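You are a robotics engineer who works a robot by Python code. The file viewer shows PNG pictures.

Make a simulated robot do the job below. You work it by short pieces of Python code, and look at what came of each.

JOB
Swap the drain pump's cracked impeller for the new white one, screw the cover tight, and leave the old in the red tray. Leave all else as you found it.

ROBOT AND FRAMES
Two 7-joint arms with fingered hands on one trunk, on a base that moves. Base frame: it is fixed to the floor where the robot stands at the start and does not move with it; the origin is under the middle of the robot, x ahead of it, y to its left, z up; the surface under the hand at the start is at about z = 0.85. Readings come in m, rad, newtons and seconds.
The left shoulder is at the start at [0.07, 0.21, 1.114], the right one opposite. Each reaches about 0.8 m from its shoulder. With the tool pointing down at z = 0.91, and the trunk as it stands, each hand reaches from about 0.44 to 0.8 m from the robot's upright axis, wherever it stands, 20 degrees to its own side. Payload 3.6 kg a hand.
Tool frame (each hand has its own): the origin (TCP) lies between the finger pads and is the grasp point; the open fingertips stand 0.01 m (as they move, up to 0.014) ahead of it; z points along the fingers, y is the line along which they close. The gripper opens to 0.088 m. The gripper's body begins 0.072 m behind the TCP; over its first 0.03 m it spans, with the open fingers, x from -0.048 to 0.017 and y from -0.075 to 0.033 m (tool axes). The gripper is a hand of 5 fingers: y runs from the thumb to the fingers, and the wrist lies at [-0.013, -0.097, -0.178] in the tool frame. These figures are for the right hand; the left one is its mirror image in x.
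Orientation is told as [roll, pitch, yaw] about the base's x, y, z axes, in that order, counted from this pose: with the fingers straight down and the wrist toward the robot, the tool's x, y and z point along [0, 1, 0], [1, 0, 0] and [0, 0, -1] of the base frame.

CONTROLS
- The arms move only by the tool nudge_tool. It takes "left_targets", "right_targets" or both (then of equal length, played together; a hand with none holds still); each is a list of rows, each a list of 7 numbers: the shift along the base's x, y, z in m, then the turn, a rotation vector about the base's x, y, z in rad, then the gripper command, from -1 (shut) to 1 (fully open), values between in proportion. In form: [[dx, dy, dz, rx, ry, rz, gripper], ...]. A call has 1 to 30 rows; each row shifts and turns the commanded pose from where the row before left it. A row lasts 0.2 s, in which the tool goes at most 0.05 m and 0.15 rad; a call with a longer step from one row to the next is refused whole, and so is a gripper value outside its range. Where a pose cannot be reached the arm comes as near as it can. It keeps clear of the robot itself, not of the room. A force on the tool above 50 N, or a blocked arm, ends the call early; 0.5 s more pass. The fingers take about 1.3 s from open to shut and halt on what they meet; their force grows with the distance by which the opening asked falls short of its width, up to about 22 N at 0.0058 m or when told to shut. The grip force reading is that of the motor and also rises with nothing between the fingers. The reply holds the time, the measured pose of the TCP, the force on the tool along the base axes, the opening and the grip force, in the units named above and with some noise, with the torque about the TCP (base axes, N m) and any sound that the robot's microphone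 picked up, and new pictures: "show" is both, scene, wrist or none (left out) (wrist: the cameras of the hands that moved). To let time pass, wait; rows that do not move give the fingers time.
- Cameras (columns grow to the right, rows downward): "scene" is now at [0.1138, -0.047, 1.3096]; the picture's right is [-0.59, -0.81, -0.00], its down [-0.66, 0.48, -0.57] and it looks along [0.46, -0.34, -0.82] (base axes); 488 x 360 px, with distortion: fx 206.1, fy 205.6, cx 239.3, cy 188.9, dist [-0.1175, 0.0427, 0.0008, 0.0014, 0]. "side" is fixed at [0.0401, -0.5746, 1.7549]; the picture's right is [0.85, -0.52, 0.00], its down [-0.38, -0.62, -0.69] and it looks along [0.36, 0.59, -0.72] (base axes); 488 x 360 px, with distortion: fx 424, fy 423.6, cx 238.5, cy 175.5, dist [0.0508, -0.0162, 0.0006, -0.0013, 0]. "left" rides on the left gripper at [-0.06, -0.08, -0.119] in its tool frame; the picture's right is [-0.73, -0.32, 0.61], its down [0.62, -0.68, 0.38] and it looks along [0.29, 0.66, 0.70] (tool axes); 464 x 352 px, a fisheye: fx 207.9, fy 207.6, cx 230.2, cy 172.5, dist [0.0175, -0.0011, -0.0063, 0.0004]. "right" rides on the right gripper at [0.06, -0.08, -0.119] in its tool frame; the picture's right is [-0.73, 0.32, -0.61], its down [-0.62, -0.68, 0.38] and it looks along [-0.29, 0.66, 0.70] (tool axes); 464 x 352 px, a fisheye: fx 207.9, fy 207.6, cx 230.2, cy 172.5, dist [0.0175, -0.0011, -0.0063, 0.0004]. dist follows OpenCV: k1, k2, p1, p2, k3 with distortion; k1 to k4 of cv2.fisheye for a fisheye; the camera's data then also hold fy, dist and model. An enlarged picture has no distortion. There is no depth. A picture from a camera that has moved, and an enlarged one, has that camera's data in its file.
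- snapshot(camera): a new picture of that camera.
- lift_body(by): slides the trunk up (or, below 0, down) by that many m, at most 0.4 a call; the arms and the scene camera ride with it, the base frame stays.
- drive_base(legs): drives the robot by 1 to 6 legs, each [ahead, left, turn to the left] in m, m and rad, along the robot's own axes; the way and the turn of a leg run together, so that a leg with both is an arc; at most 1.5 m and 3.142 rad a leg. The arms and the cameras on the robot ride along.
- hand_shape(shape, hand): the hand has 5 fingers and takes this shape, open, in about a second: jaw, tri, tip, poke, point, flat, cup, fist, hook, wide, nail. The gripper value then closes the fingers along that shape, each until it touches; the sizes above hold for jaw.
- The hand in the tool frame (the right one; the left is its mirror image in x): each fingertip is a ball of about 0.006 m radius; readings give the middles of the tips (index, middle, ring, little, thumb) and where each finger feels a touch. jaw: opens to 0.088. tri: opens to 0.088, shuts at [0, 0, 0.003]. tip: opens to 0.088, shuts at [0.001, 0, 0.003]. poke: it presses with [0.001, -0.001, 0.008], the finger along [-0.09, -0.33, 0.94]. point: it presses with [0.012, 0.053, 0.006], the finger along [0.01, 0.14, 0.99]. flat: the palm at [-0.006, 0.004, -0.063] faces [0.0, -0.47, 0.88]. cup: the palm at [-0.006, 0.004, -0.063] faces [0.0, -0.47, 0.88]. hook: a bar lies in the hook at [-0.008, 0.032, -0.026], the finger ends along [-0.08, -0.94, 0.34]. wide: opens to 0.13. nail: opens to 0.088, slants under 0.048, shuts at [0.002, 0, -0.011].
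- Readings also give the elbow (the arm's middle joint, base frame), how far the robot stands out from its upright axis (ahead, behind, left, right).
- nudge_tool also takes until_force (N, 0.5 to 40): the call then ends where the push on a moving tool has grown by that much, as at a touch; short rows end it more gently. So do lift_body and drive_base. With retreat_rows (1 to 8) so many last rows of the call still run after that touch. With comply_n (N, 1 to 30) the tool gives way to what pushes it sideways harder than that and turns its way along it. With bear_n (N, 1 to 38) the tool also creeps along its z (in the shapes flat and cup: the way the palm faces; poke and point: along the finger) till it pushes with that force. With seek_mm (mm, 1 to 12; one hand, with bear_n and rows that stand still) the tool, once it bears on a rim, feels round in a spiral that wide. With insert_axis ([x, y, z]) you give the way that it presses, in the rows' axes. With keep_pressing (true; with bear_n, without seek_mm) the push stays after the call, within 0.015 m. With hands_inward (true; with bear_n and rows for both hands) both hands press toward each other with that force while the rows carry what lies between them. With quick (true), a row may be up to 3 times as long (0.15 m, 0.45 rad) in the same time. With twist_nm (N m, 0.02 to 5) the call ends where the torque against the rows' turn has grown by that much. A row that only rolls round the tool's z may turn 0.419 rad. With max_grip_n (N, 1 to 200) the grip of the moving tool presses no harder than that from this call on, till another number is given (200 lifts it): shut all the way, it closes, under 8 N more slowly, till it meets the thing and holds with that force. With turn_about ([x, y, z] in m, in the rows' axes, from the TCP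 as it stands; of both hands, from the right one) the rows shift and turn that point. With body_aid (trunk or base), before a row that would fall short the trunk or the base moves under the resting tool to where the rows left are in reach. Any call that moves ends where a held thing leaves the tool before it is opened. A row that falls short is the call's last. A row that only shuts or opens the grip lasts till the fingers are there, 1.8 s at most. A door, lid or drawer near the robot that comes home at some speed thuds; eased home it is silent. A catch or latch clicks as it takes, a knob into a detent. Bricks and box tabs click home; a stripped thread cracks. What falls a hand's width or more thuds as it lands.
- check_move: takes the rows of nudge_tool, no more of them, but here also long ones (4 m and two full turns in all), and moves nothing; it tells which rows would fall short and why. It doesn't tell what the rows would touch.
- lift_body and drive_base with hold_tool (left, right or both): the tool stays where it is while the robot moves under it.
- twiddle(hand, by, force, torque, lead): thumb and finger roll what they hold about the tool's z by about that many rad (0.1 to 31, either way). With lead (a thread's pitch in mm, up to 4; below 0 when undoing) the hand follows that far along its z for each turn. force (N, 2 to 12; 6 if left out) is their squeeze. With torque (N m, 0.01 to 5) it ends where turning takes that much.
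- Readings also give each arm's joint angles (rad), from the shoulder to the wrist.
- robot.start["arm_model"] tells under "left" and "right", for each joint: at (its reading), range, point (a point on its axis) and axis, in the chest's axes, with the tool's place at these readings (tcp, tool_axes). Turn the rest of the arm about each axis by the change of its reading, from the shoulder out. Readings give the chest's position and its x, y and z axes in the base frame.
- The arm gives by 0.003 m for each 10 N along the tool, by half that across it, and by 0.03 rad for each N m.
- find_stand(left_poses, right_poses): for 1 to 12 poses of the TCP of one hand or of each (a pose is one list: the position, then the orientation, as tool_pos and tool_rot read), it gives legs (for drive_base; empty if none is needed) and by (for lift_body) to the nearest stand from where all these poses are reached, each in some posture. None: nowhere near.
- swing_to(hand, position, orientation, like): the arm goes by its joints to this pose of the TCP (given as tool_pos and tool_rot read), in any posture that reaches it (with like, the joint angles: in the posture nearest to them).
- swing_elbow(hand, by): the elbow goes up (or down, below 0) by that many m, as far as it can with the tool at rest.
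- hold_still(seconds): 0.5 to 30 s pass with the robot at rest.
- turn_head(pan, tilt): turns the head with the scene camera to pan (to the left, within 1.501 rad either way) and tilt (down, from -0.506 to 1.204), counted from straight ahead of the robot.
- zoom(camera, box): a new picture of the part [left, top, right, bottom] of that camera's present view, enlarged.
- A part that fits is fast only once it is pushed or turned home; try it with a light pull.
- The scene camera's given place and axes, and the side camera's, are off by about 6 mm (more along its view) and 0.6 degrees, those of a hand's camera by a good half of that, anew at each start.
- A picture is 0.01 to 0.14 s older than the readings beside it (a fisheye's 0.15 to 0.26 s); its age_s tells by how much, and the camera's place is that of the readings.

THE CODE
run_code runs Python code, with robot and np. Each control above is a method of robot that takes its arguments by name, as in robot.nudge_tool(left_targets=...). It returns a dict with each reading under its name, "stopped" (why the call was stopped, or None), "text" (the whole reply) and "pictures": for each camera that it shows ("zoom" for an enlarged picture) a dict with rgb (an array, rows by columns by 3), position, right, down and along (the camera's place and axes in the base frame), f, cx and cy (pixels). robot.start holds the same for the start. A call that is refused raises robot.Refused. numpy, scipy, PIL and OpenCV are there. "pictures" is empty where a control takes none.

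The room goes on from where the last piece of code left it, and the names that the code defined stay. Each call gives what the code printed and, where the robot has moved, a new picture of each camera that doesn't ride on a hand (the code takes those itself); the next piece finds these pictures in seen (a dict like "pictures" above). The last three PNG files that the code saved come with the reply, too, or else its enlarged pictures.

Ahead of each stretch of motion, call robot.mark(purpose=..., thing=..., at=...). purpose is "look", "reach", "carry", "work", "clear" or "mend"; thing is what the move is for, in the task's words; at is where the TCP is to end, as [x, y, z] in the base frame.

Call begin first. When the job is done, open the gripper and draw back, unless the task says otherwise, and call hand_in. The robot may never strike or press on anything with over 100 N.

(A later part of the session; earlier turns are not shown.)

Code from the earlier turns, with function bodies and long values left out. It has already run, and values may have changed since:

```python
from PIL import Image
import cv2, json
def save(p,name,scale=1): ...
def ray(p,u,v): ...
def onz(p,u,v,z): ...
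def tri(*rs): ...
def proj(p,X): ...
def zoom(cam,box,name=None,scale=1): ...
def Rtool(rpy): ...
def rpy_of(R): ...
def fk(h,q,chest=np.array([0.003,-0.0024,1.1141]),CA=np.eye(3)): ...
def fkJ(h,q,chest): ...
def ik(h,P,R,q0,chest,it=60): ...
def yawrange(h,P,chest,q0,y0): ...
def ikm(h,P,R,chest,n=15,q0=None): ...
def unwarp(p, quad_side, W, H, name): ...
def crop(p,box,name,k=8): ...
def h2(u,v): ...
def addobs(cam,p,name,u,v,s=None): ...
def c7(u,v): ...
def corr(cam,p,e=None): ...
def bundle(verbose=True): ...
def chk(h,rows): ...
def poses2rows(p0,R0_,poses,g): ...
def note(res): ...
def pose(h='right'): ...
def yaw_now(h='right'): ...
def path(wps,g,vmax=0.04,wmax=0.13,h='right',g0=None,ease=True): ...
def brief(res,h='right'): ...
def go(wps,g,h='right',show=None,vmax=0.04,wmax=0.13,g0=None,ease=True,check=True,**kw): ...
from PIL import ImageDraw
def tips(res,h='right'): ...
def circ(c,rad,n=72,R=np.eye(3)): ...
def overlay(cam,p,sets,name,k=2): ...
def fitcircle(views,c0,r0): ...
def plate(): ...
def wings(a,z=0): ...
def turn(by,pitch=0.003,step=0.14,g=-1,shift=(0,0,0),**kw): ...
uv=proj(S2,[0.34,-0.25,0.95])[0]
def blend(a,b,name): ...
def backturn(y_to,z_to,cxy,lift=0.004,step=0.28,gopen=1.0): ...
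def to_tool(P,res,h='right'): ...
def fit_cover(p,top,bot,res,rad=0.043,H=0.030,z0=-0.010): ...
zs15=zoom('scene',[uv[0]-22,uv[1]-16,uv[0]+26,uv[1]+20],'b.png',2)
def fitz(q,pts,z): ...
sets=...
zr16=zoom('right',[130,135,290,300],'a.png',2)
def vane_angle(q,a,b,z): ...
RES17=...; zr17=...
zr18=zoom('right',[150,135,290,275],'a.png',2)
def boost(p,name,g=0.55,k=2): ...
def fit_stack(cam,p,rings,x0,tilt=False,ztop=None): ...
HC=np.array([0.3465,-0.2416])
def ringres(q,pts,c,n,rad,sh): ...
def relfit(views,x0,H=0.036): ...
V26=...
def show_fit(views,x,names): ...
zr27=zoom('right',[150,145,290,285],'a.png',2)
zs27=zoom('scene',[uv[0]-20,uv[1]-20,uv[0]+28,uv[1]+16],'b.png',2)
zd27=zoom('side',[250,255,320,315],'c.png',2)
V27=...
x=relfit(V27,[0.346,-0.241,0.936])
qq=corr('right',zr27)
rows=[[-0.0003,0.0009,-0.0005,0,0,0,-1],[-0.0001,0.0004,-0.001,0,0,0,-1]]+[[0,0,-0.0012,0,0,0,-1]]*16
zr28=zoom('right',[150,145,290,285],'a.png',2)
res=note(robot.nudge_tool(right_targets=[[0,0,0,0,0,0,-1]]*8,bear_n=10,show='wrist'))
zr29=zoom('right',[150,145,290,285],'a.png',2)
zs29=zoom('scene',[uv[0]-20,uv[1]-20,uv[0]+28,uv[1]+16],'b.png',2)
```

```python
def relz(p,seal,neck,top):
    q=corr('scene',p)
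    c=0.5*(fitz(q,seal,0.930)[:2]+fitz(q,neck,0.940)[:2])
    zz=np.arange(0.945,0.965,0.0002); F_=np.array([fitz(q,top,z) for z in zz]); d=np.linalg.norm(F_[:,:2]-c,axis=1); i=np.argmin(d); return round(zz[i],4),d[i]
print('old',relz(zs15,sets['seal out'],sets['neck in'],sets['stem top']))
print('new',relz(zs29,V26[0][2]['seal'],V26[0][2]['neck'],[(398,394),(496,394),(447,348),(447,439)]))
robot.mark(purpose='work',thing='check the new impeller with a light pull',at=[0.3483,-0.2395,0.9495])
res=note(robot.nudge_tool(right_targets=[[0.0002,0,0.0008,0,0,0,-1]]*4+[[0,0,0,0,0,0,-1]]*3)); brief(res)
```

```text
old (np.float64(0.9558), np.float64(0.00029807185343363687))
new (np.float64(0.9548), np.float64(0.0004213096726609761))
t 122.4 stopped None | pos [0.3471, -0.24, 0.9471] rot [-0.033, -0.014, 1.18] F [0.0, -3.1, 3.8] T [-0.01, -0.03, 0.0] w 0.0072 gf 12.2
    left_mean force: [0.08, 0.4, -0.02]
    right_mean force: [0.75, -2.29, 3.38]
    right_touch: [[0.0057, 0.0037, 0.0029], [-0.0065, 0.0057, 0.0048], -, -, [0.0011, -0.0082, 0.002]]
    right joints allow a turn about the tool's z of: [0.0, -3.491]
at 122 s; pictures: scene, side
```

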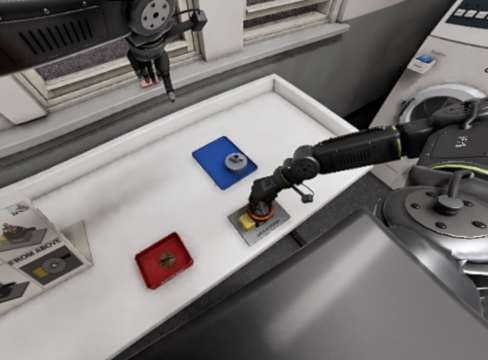

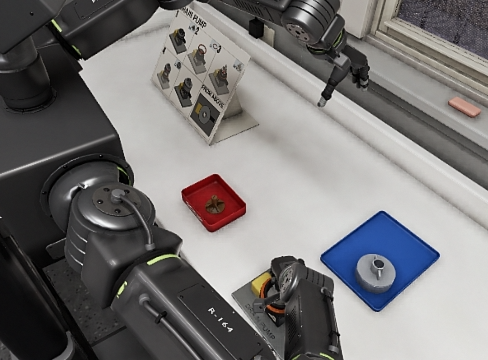

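```python
zs30a=zoom('scene',[uv[0]-20,uv[1]-20,uv[0]+28,uv[1]+16])
res=note(robot.nudge_tool(right_targets=[[0,-0.0002,0.0007,0,0,0,-1]]*5+[[0,0,0,0,0,0,-1]]*3)); brief(res)
zs30=zoom('scene',[uv[0]-20,uv[1]-20,uv[0]+28,uv[1]+16],'b.png',2)
zr30=zoom('right',[150,145,290,285],'a.png',2)
blend(zs30a,zs30,'c.png')
```

```text
t 124.1 stopped None | pos [0.3473, -0.2414, 0.9507] rot [-0.033, -0.014, 1.18] F [-1.1, -0.7, -0.8] T [0.01, -0.03, 0.03] w 0.0072 gf 11.8
    left_mean force: [0.22, 0.04, 0.23]
    right_mean force: [-0.28, -0.97, -0.68]
    right_touch: [[0.0038, 0.0044, 0.0029], [-0.0056, 0.0058, 0.0033], -, -, [0.0, -0.0073, 0.0027]]
    right joints allow a turn about the tool's z of: [0.0, -3.491]
at 124 s; pictures: scene, side, b.png, a.png, c.png
```

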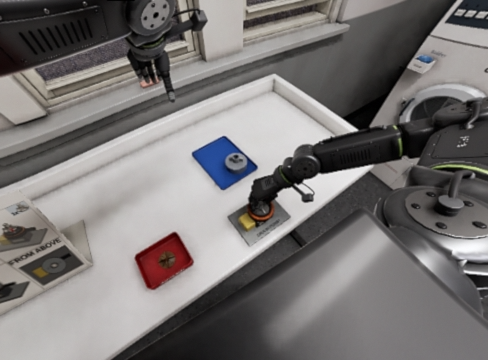

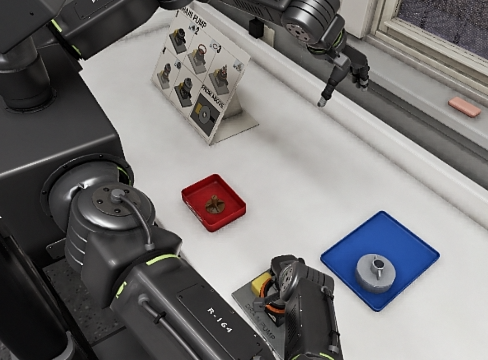

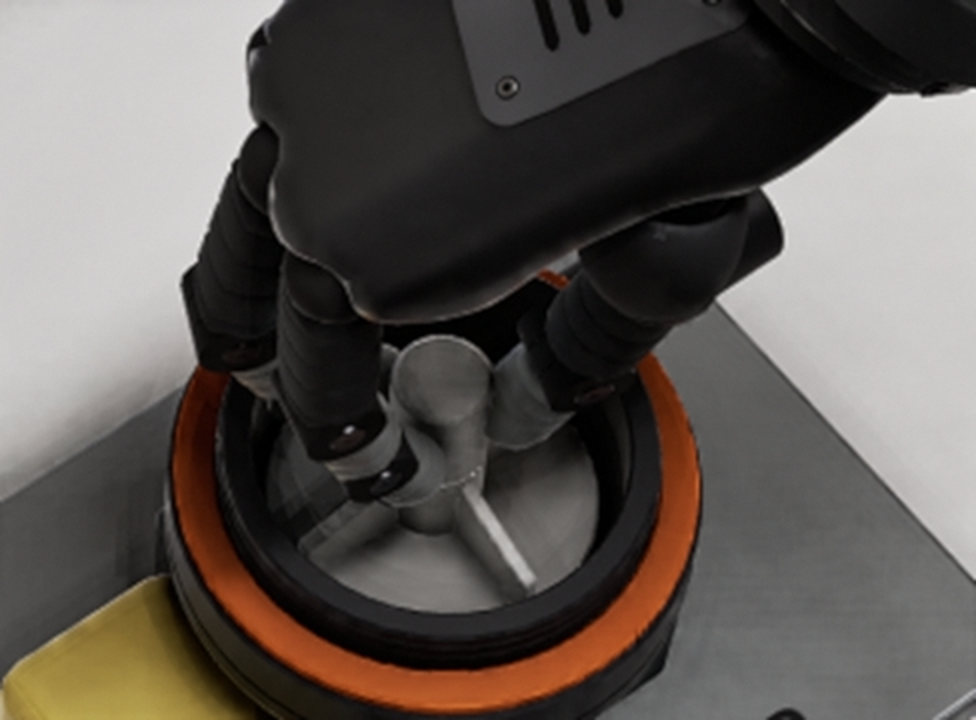

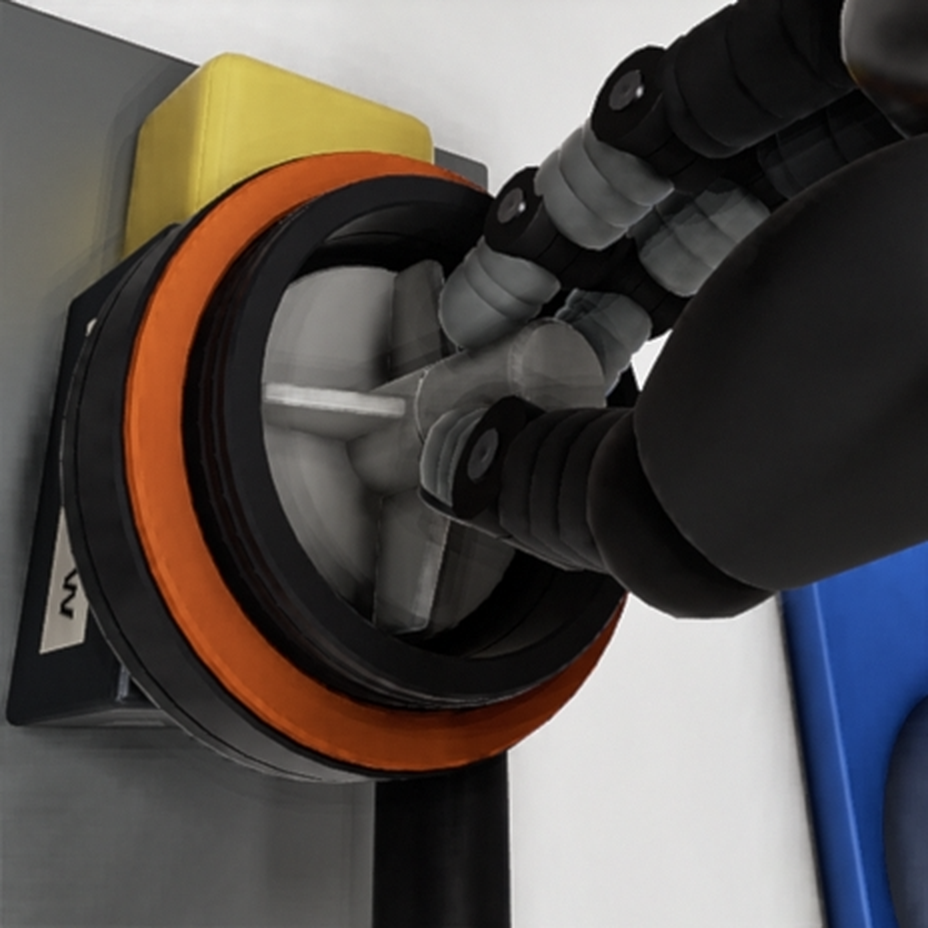

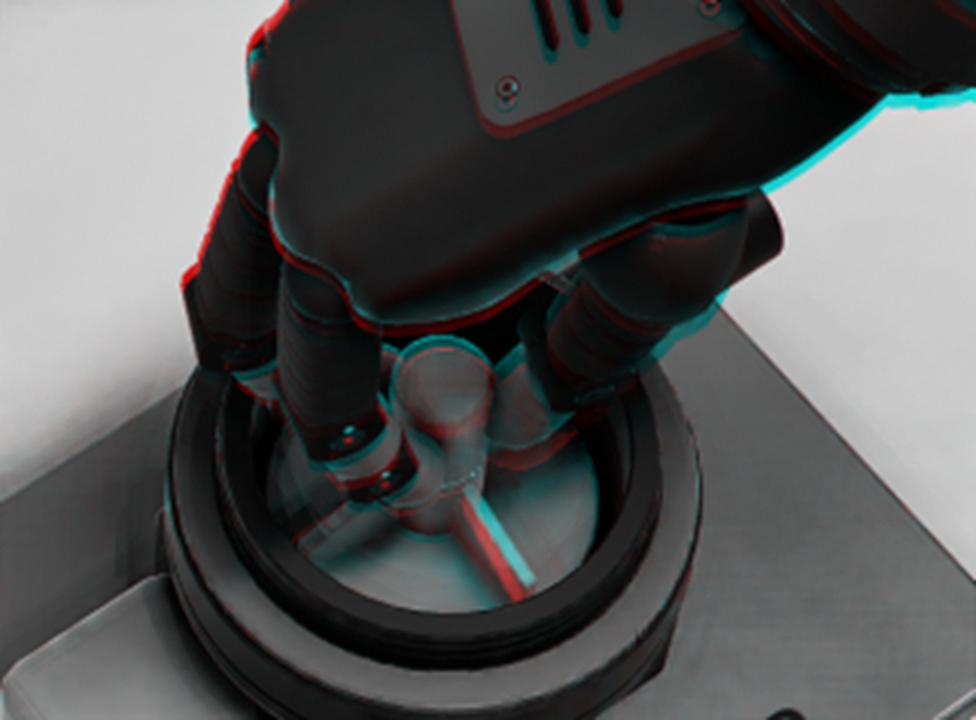

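```python
def topview(cam,p,z,half=0.045,n=450,c=None):
    q=corr(cam,p); c=HC if c is None else c
    g=np.linspace(half,-half,n); Xg,Yg=np.meshgrid(c[0]+g,c[1]+g,indexing='ij')
    P=np.stack([Xg.ravel(),Yg.ravel(),np.full(n*n,z)],1)
    uvv=proj(q,P).reshape(n,n,2).astype(np.float32)
    im=cv2.remap(np.asarray(p['rgb']),uvv[...,0],uvv[...,1],cv2.INTER_CUBIC)
    return (255*(im/255.)**0.6).astype(np.uint8)
ims=[]
for p,z in ((zr16,0.922),(zr17,0.921),(zr18,0.9235),(zr28,0.921),(zr29,0.920),(zr30,0.923)):
    im=Image.fromarray(topview('right',p,z)); d=ImageDraw.Draw(im)
    for a in (6,96):
        dx,dy=np.cos(np.radians(a)),np.sin(np.radians(a))
        for t in np.linspace(-0.03,0.03,31): 
            u=225-t*dy*5000; v=225-t*dx*5000; d.point([u,v],fill='lime')
    ims.append(np.asarray(im))
save({'rgb':np.vstack([np.hstack(ims[:3]),np.hstack(ims[3:])])},'a.png',1.1)
print(RES17['text']); 
```

```text
time: 89.1
left_tool_pos: [0.5585, -0.1052, 1.271]
left_tool_rot: [0.003, 0.003, 0.001]
left_force: [-0.2, 0.2, 0.6]
left_mean force: [-0.17, -0.14, -0.09]
left_torque: [0.04, -0.03, -0.02]
left_width: 0.0878
left_gripper_force: 0.0
left_shape: jaw
left_fingertips: [[-0.0054, 0.0488, 0.0014], [0.009, 0.0504, 0.0034], [0.0227, 0.05, 0.0004], [0.0365, 0.0483, -0.0163], [-0.0005, -0.05, 0.0015]]
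left_joint angles: [1.983, 0.002, -1.681, 1.311, 1.37, -1.407, 1.339]
left_elbow: [0.351, 0.181, 1.4376]
right_tool_pos: [0.3461, -0.2415, 0.9507]
right_tool_rot: [-0.006, 0.006, 1.304]
right_force: [-0.5, 0.5, 0.4]
right_mean force: [-0.24, 0.07, 0.18]
right_torque: [0.04, -0.01, -0.05]
right_width: 0.0064
right_gripper_force: 16.4
right_shape: tri
right_fingertips: [[0.0071, 0.0076, 0.004], [-0.0084, 0.009, 0.0029], [-0.0215, -0.0067, -0.0503], [-0.0301, -0.0055, -0.0549], [0.0, -0.0113, 0.0018]]
right_touch: [[0.0048, 0.0049, 0.0041], [-0.0061, 0.0061, 0.0042], -, -, [-0.0008, -0.008, 0.0025]]
right_joint angles: [1.487, 1.36, -2.168, 2.117, 1.703, -0.478, -0.843]
right_elbow: [0.1581, -0.506, 1.2944]
right joints allow a turn about the tool's z of: [0.175, -3.491]
trunk travel left (down, up): [-0.854, 0.086]
robot x, y, heading: [0.0029, 0.0036, 0.002]
stands out: [0.623, 0.267, 0.267, 0.578]
chest position: [0.003, -0.0022, 1.3169]
chest axes: [[1.0, -0.0001, -0.0023], [0.0001, 1.0, 0.0017], [0.0023, -0.0017, 1.0]]
head pan, tilt: [-0.55, 0.998]
at 124 s; pictures: a.png
```

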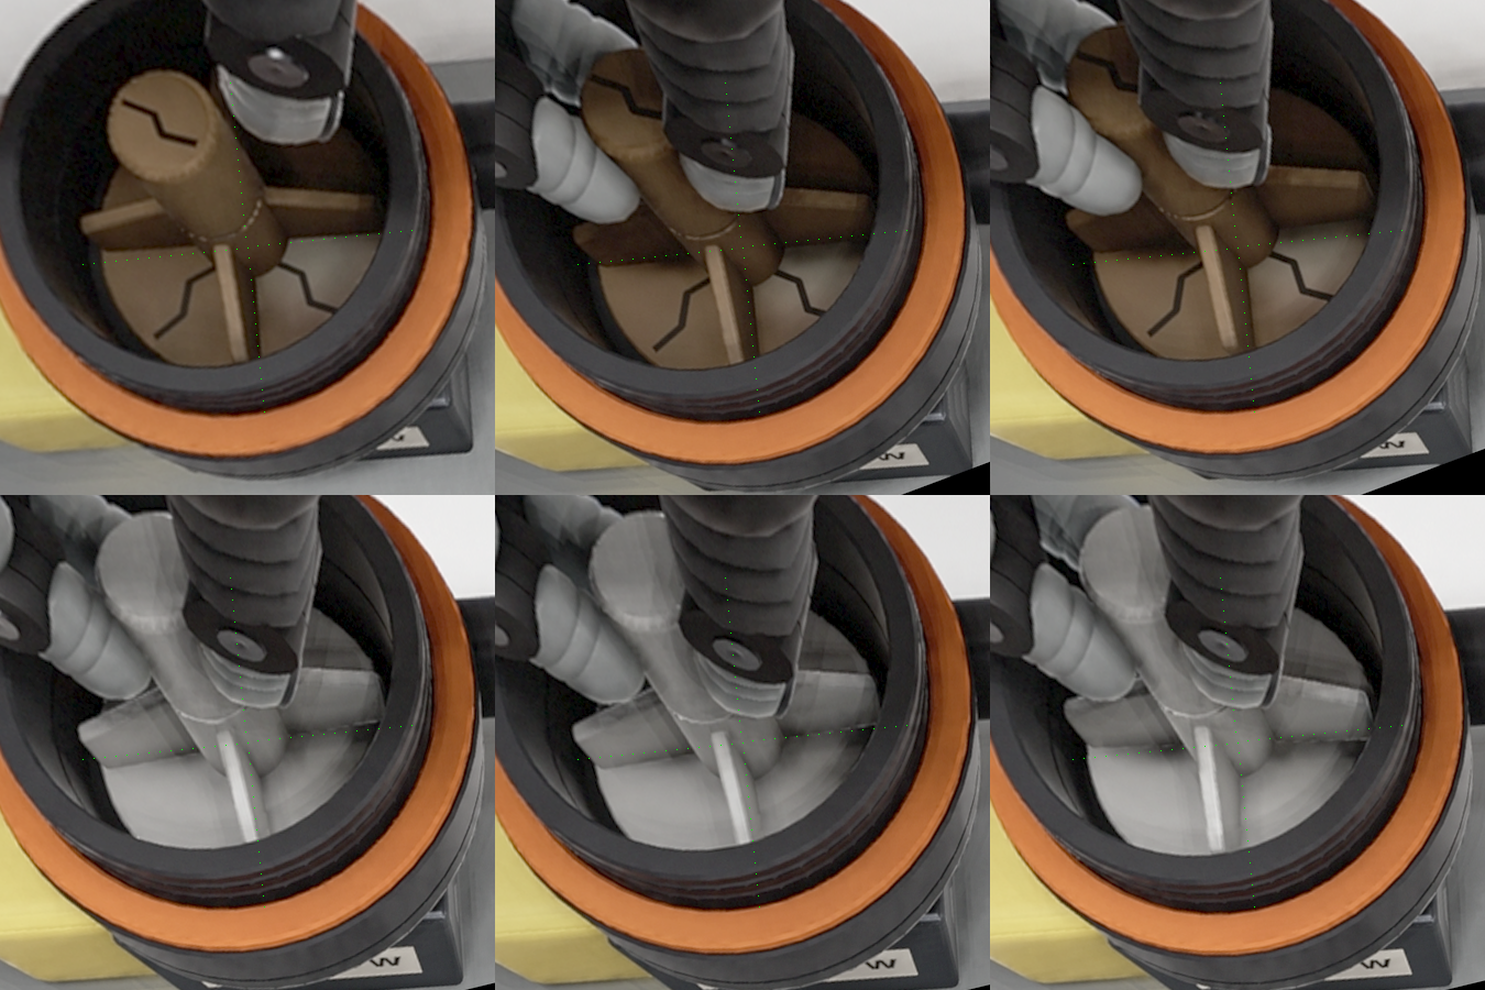

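```python
robot.mark(purpose='work',thing='press the new impeller home again',at=[0.3473,-0.2414,0.947])
res=note(robot.nudge_tool(right_targets=[[0,0,0.003,0,0,0,-1]]*5,until_force=6,show='wrist')); brief(res)
zr31=zoom('right',[150,145,290,285],'a.png',2); RES31=res
zs31=zoom('scene',[uv[0]-20,uv[1]-20,uv[0]+28,uv[1]+16],'b.png',2)
zd31=zoom('side',[250,255,320,315],'c.png',2)
```

```text
t 125.6 stopped None | pos [0.3472, -0.2431, 0.9656] rot [-0.033, -0.014, 1.18] F [-0.1, 0.0, -1.1] T [0.0, 0.0, -0.04] w 0.0071 gf 11.8
    right_touch: [[0.0053, 0.0048, 0.0031], [-0.0043, 0.007, 0.0047], -, -, [0.0001, -0.0085, 0.0025]]
    right joints allow a turn about the tool's z of: [0.0, -3.491]
at 126 s; pictures: scene, side, a.png, b.png, c.png
```

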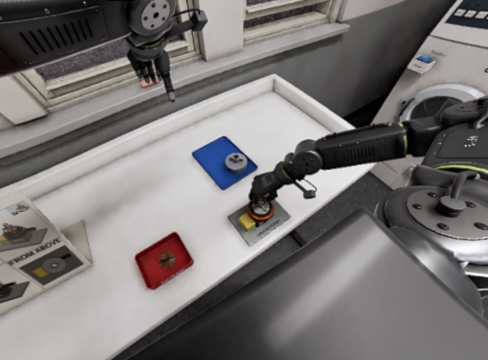

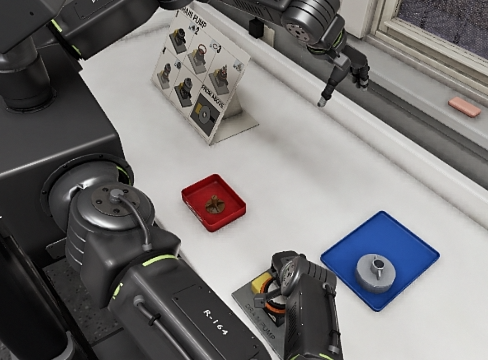

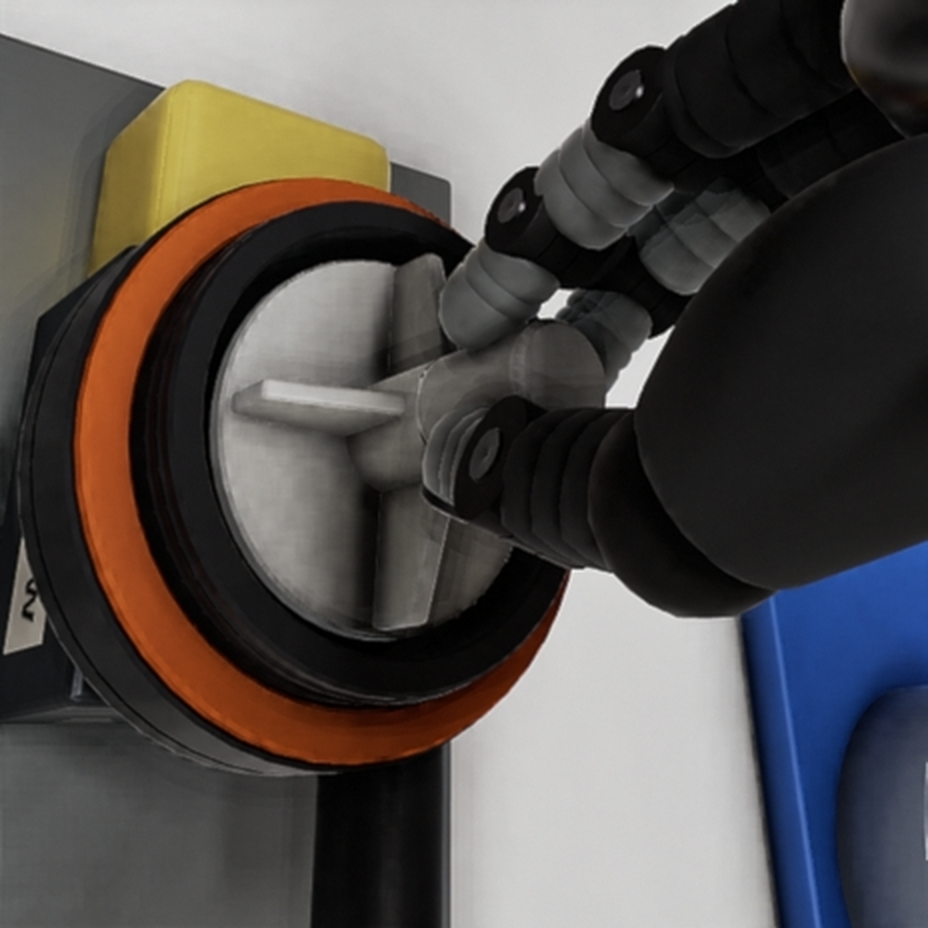

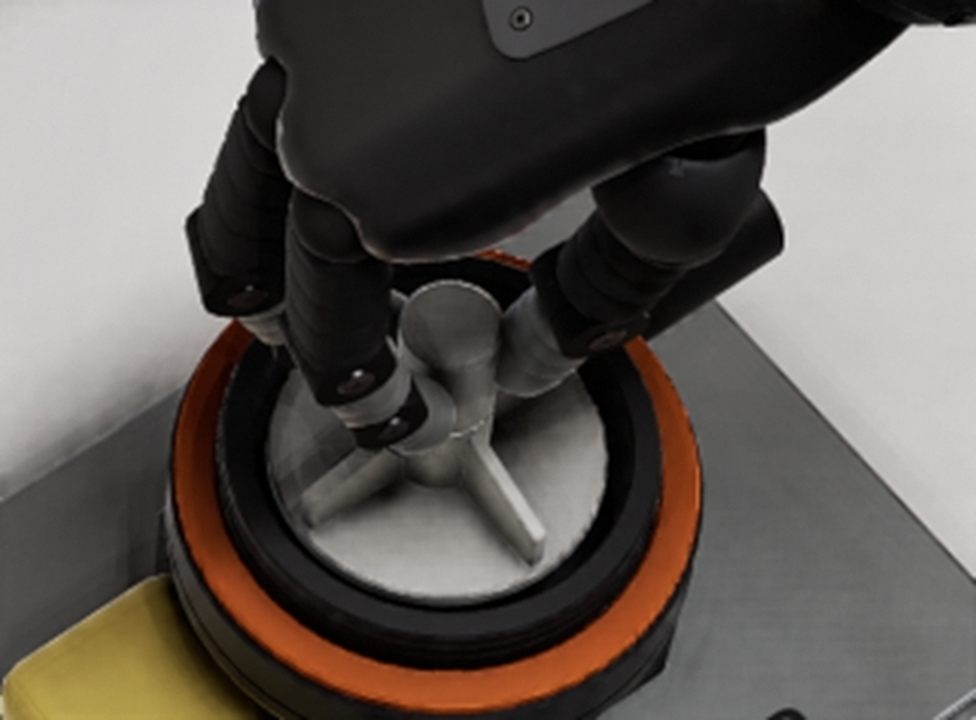

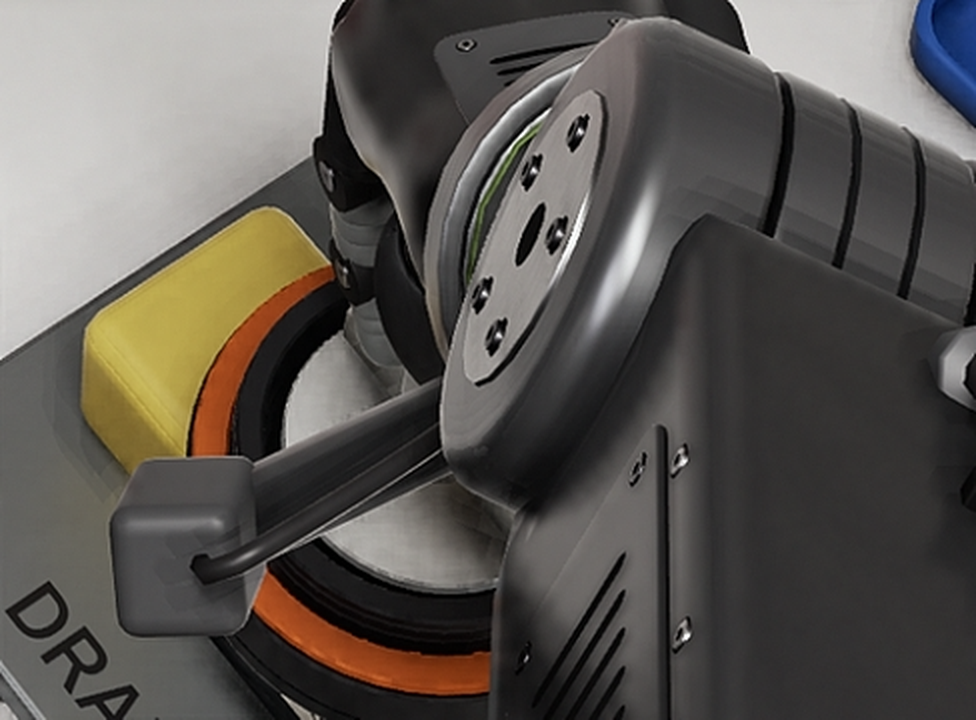

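```python
V31=[('scene',zs31,dict(disc=[(267,450),(607,450),(450,596),(315,550),(577,533),(288,378),(588,385)],
        seal=V26[0][2]['seal'],neck=V26[0][2]['neck'],top=[(399,325),(501,325),(450,279),(450,370)])),
     ('right',zr31,dict(disc=[(220,430),(245,326),(300,276),(355,260),(250,556),(320,621),(400,634),(470,608),(512,555)],top=[(510,370),(522,334),(552,321),(589,344),(607,391)],
        seal=[(75,450),(111,312),(207,205),(310,179),(410,204),(110,610),(202,716),(340,765),(452,738),(532,660),(566,585)],neck=[(207,440),(232,313),(288,251),(360,228),(430,238),(242,565),(318,636),(400,654)])),
     ('side',zd31,dict(disc=[(284,435),(298,378),(335,336),(338,543),(400,578),(460,586)],seal=V26[2][2]['seal']))]
x=relfit(V31,[0.346,-0.241,0.936]); show_fit(V31,x,['a.png','b.png','c.png'])
qq=corr('right',zr31); print('vane',vane_angle(qq,(433,255),(420,623),x[2]+0.009))
```

```text
disc c [ 0.3474 -0.2417  0.9357] off [ 0.0009 -0.0001] tilt [0.0066 0.0395] radii [0.027  0.0423 0.0302 0.008  0.0365] shifts [ 0.0004  0.0002 -0.0016  0.0005 -0.      0.0006] max 0.0013280232541360536 rms 0.00047059332046384166
vane 92.33663585668471
at 126 s; pictures: a.png, b.png, c.png
```

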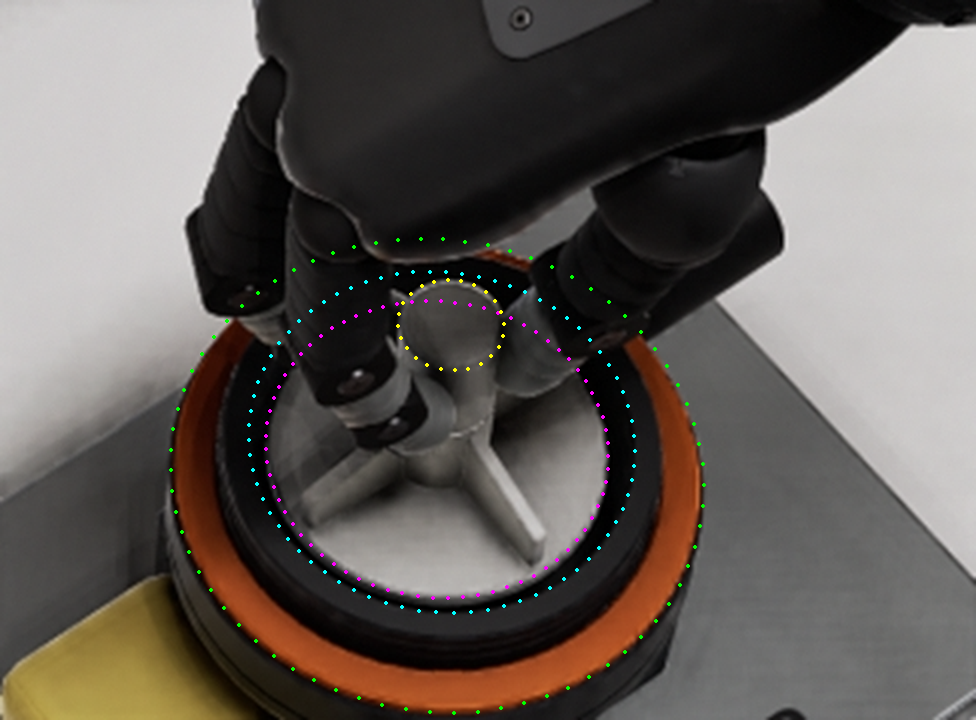

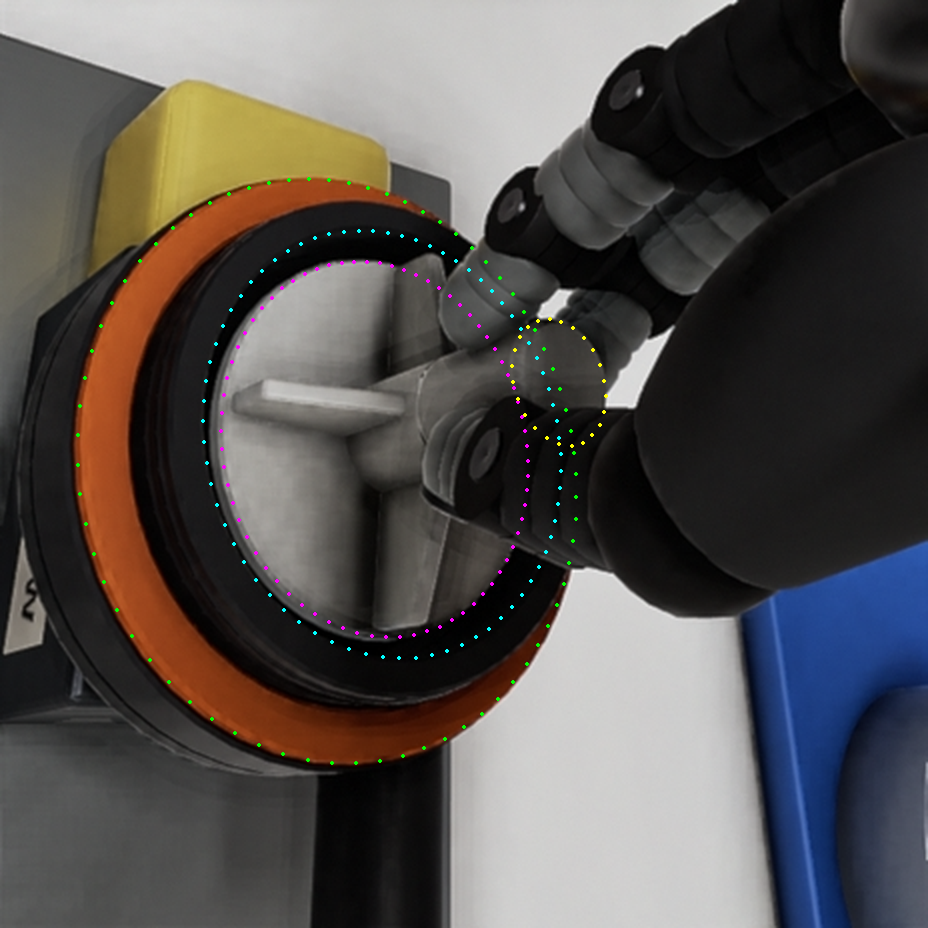

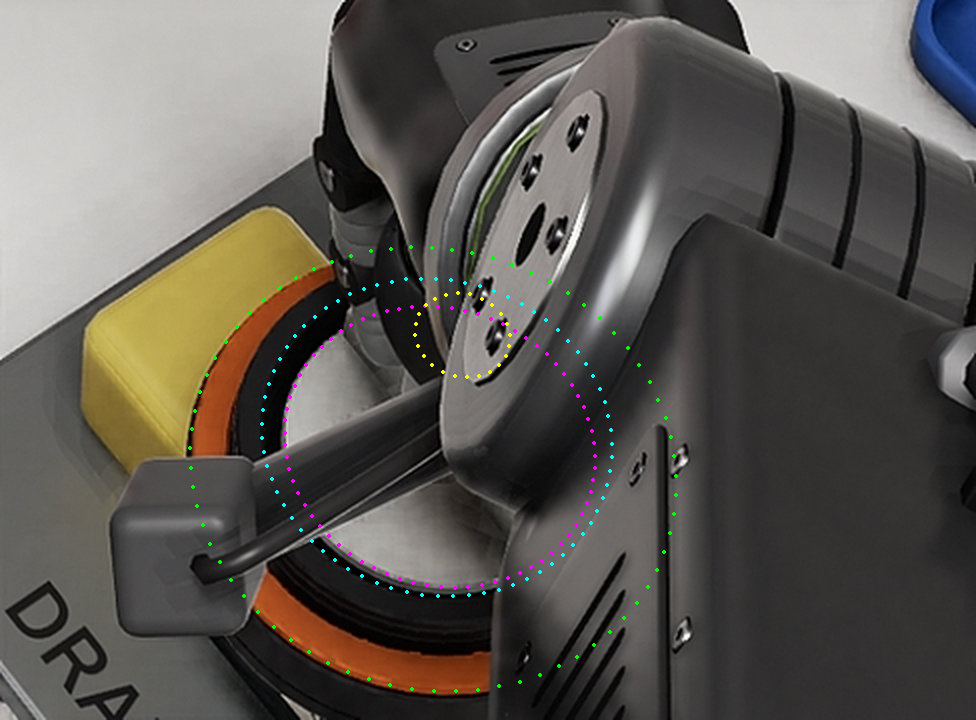

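```python
rows=[[-0.0003,0,0,0,-0.011,0.02,-1],[-0.0003,0,-0.001,0,-0.011,0.02,-1]]+[[0,0,-0.0015,0,0,0,-1]]*4+[[0,0,-0.002,0,0,0,-1]]*7
res=note(robot.nudge_tool(right_targets=rows,turn_about=[0.0,0.0,-0.032],until_force=5)); brief(res)
if res['right_tool_pos'][2]<0.953:
    res=note(robot.nudge_tool(right_targets=[[0,0,0,0,0,0,-1]]*12,bear_n=18,show='wrist')); brief(res); print(res['right_fingertips'])
zr32=zoom('right',[150,145,290,285],'a.png',2); RES32=res
zs32=zoom('scene',[uv[0]-20,uv[1]-20,uv[0]+28,uv[1]+16],'b.png',2)
```

```text
t 127.5 stopped stopped in row 7 (right hand): the force on the tool changed by as much as was asked; the commanded pose now lies on the row's line, as far along as the tool got | pos [0.3457, -0.2411, 0.9617] rot [-0.059, -0.022, 1.219] F [1.0, 0.1, -0.7] T [-0.03, 0.0, -0.02] w 0.0078 gf 12.3
    right_touch: [[0.0047, 0.0038, 0.003], [-0.0035, 0.0056, 0.0033], -, -, [-0.0006, -0.0097, 0.002]]
    right joints allow a turn about the tool's z of: [0.0, -3.491]
    stopped in row 7 (right hand): the force on the tool changed by as much as was asked; the commanded pose now lies on the row's line, as far along as the tool got
at 128 s; pictures: scene, side, a.png, b.png
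```

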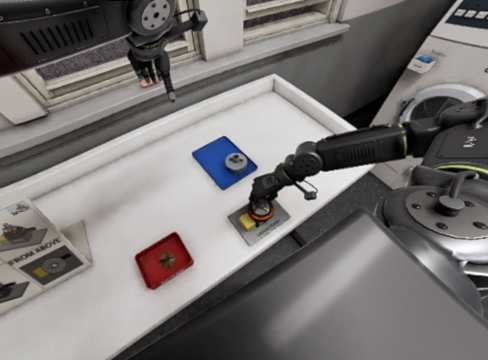

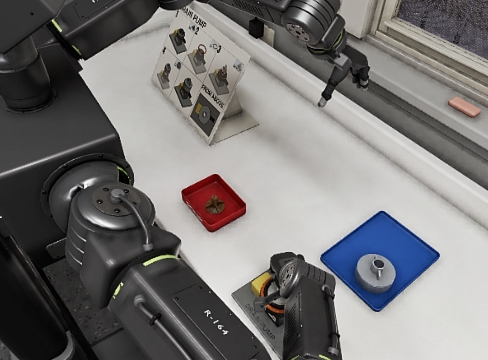

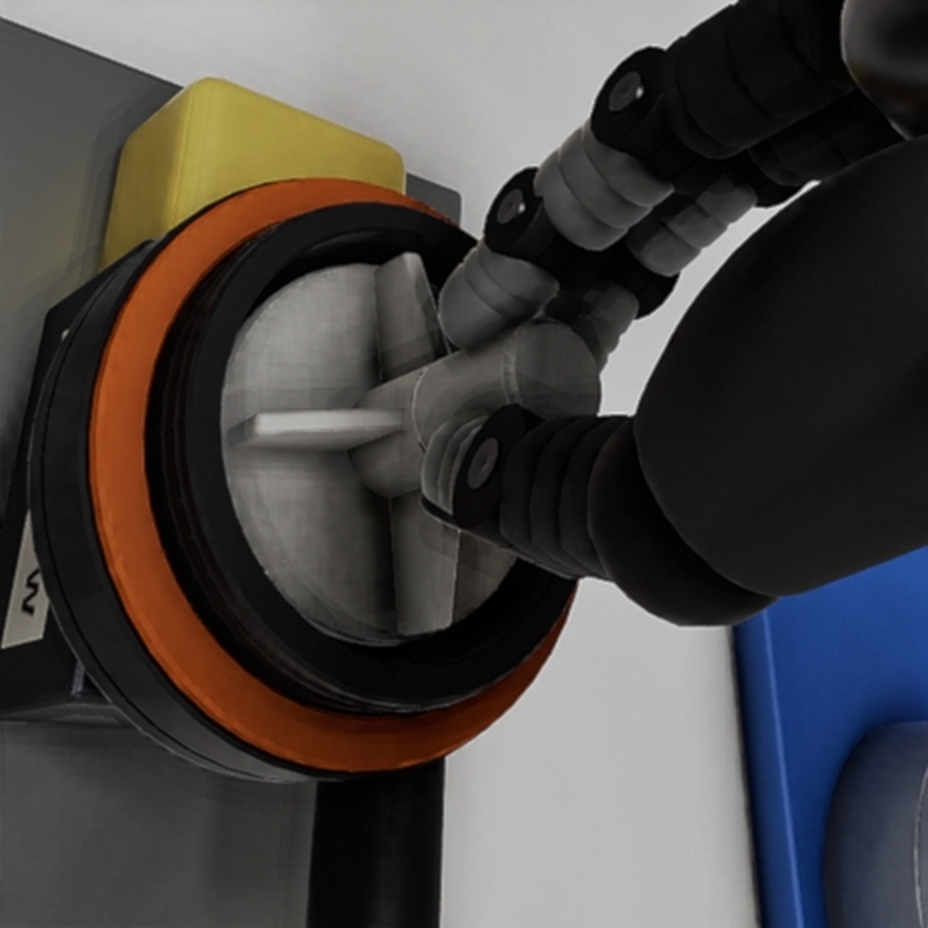

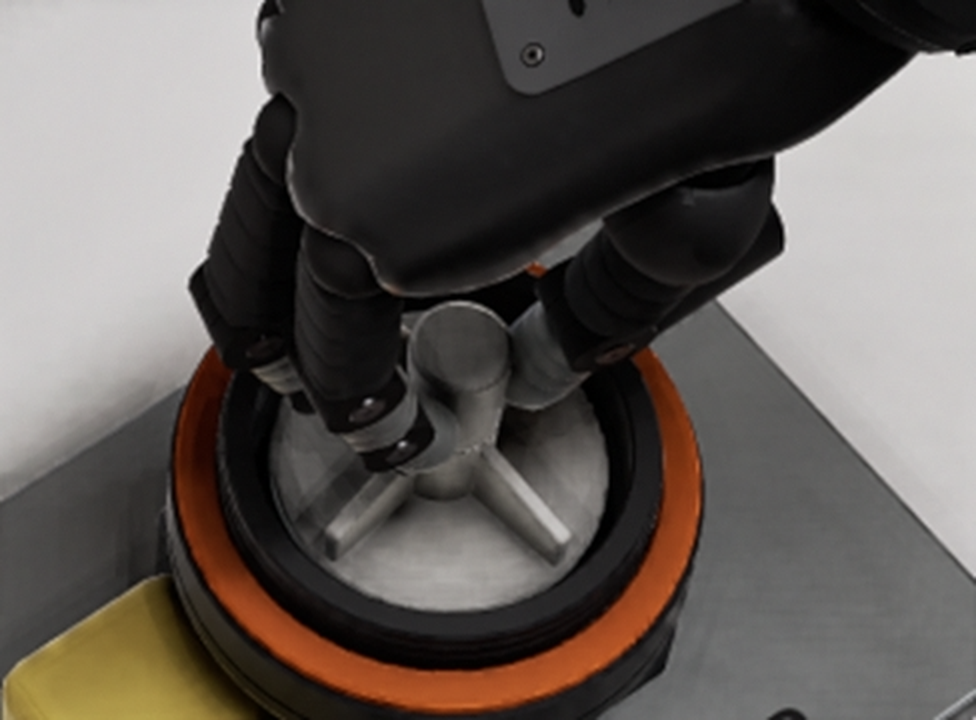

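```python
qq=corr('right',zr32); va=vane_angle(qq,(412,253),(444,629),0.941); print('vane',va)
by=float(np.radians(96-va))
robot.mark(purpose='mend',thing='line the new impeller up with the square shaft',at=[0.3465,-0.2414,0.948])
rows=[[0.00015,0,0,0,0.003,by/3,-1]]*3+[[0,0,-0.001,0,0,0,-1]]*4+[[0,0,-0.0015,0,0,0,-1]]*9
res=note(robot.nudge_tool(right_targets=rows,turn_about=[0.001,0.0,-0.032],until_force=5)); brief(res)
if res['right_tool_pos'][2]<0.953:
    robot.mark(purpose='work',thing='press the new impeller home',at=[0.3465,-0.2414,0.946])
    res=note(robot.nudge_tool(right_targets=[[0,0,0,0,0,0,-1]]*12,bear_n=18,show='wrist')); brief(res); print(res['right_fingertips'])
zr33=zoom('right',[150,145,290,285],'a.png',2); RES33=res
zs33=zoom('scene',[uv[0]-20,uv[1]-20,uv[0]+28,uv[1]+16],'b.png',2)
```

```text
vane 103.06421519448281
t 131.4 stopped stopped in row 16 (right hand): the force on the tool changed by as much as was asked; the commanded pose now lies on the row's line, as far along as the tool got | pos [0.346, -0.2422, 0.9482] rot [-0.051, -0.023, 1.098] F [-0.2, -1.4, -1.4] T [0.02, 0.0, 0.0] w 0.0083 gf 12.0
    right_touch: [[0.0037, 0.0044, 0.0032], [-0.0076, 0.0055, 0.0018], -, -, [0.0, -0.0066, 0.0017]]
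    right joints allow a turn about the tool's z of: [0.0, 0.0]
    stopped in row 16 (right hand): the force on the tool changed by as much as was asked; the commanded pose now lies on the row's line, as far along as the tool got
t 133.9 stopped None | pos [0.3467, -0.2402, 0.9441] rot [-0.058, -0.027, 1.096] F [-0.6, -3.3, 16.4] T [-0.05, -0.03, -0.01] w 0.0063 gf 12.3
    left_mean force: [0.11, -0.11, -0.11]
    right_mean force: [0.56, -3.0, 14.62]
    right_touch: [[0.0048, 0.0041, 0.0038], [-0.0046, 0.0053, 0.0047], -, -, [0.0008, -0.01, 0.0033]]
    right joints allow a turn about the tool's z of: [0.0, 0.0]
[[0.008, 0.0058, 0.0044], [-0.007, 0.0085, 0.0028], [-0.0207, -0.0046, -0.0551], [-0.0306, -0.0046, -0.0596], [-0.0001, -0.0127, 0.0029]]
at 134 s; pictures: scene, side, a.png, b.png
```

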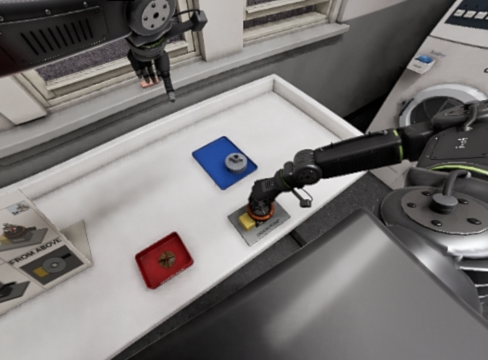

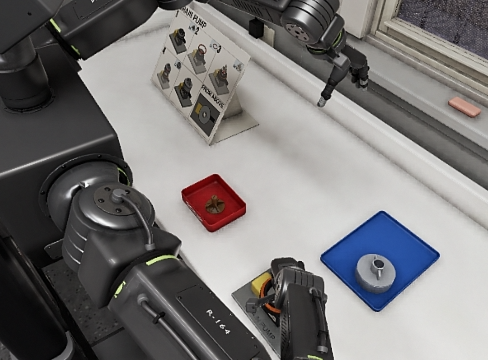

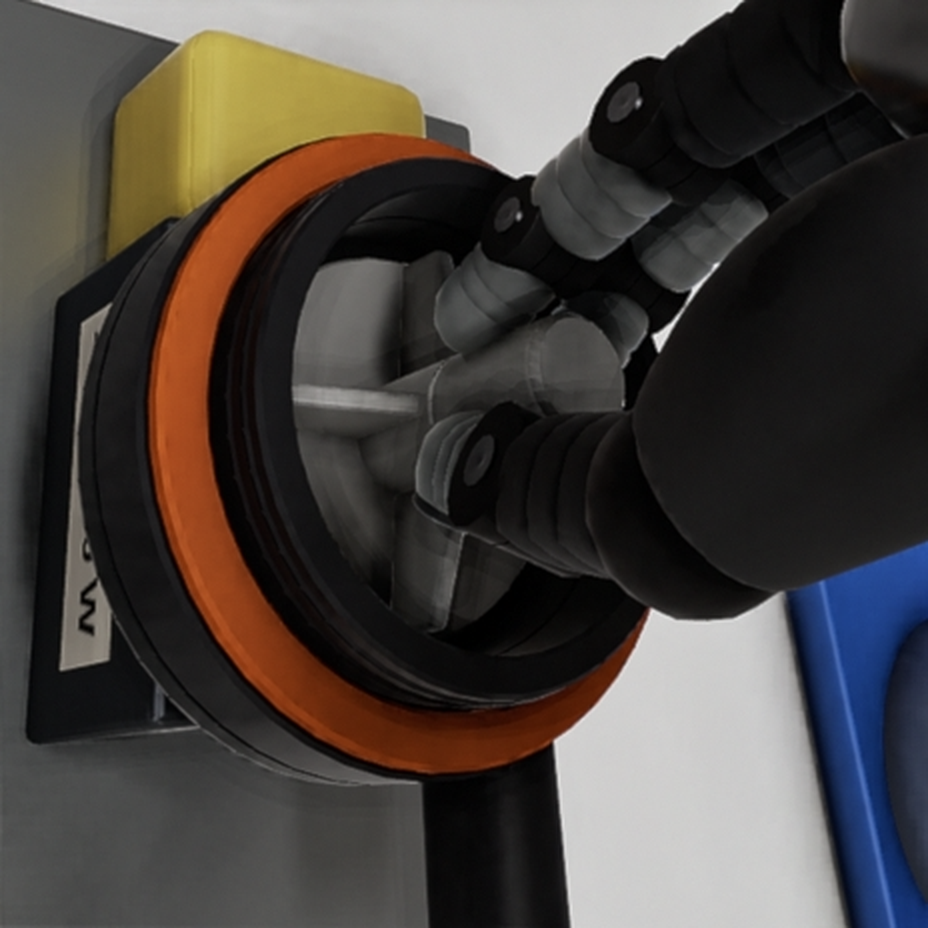

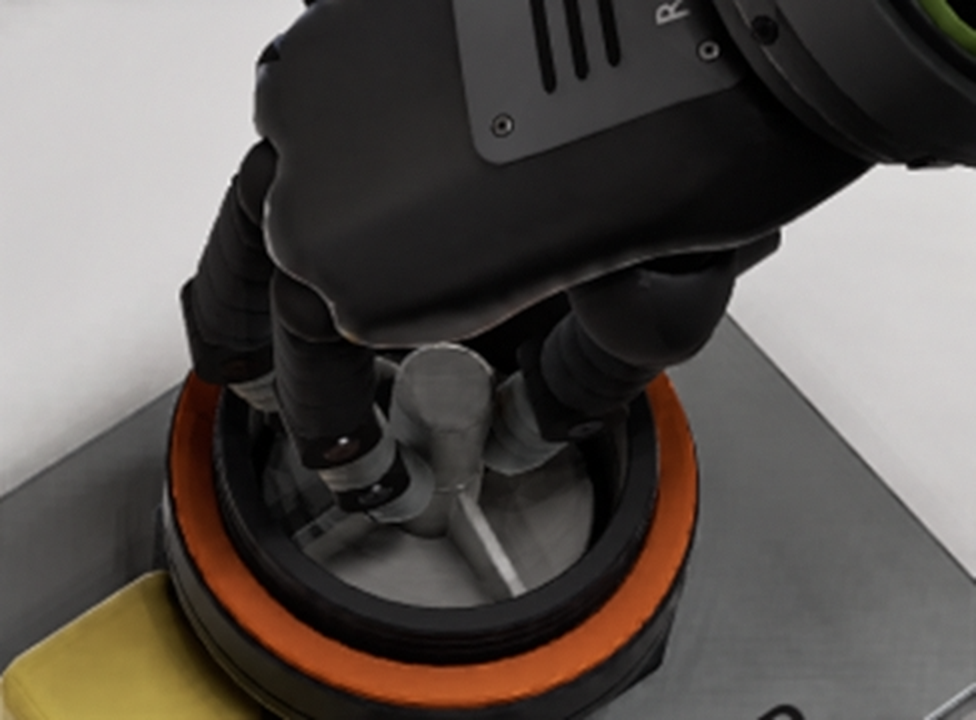

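```python
robot.mark(purpose='work',thing='check the new impeller with a light pull',at=[0.3467,-0.241,0.947])
res=note(robot.nudge_tool(right_targets=[[0,-0.0002,0.0014,0,0,0,-1]]*5+[[0,0,0,0,0,0,-1]]*3)); brief(res)
zs34=zoom('scene',[uv[0]-20,uv[1]-20,uv[0]+28,uv[1]+16]); zr34=zoom('right',[150,145,290,285])
Fz=res['right_mean force'][2]; d=(Fz+2.0)/1700; print('more',d)
res=note(robot.nudge_tool(right_targets=[[0,0,d/4,0,0,0,-1]]*4+[[0,0,0,0,0,0,-1]]*3)); brief(res)
zs35=zoom('scene',[uv[0]-20,uv[1]-20,uv[0]+28,uv[1]+16]); zr35=zoom('right',[150,145,290,285])
blend(zs34,zs35,'a.png'); blend(zr34,zr35,'b.png')
```

```text
t 135.6 stopped None | pos [0.3458, -0.242, 0.9446] rot [-0.053, -0.024, 1.096] F [1.5, 0.6, 3.0] T [0.0, -0.01, -0.01] w 0.006 gf 12.2
    left_mean force: [0.14, 0.08, 0.26]
    right_mean force: [1.15, -0.45, 2.79]
    right_touch: [[0.0045, 0.0046, 0.0031], [-0.0056, 0.006, 0.004], -, -, [0.0, -0.008, 0.0032]]
    right joints allow a turn about the tool's z of: [0.0, 0.0]
more 0.0028176470588235293
t 137.1 stopped None | pos [0.3466, -0.2429, 0.9462] rot [-0.055, -0.024, 1.097] F [1.3, 1.1, -0.6] T [0.0, 0.0, 0.02] w 0.0057 gf 12.0
    left_mean force: [0.01, -0.21, -0.06]
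    right_mean force: [0.53, 1.22, -0.33]
    right_touch: [[0.0059, 0.0054, 0.0046], [-0.0052, 0.0069, 0.0045], -, -, [-0.0001, -0.008, 0.003]]
    right joints allow a turn about the tool's z of: [0.0, 0.0]
at 137 s; pictures: scene, side, a.png, b.png
```

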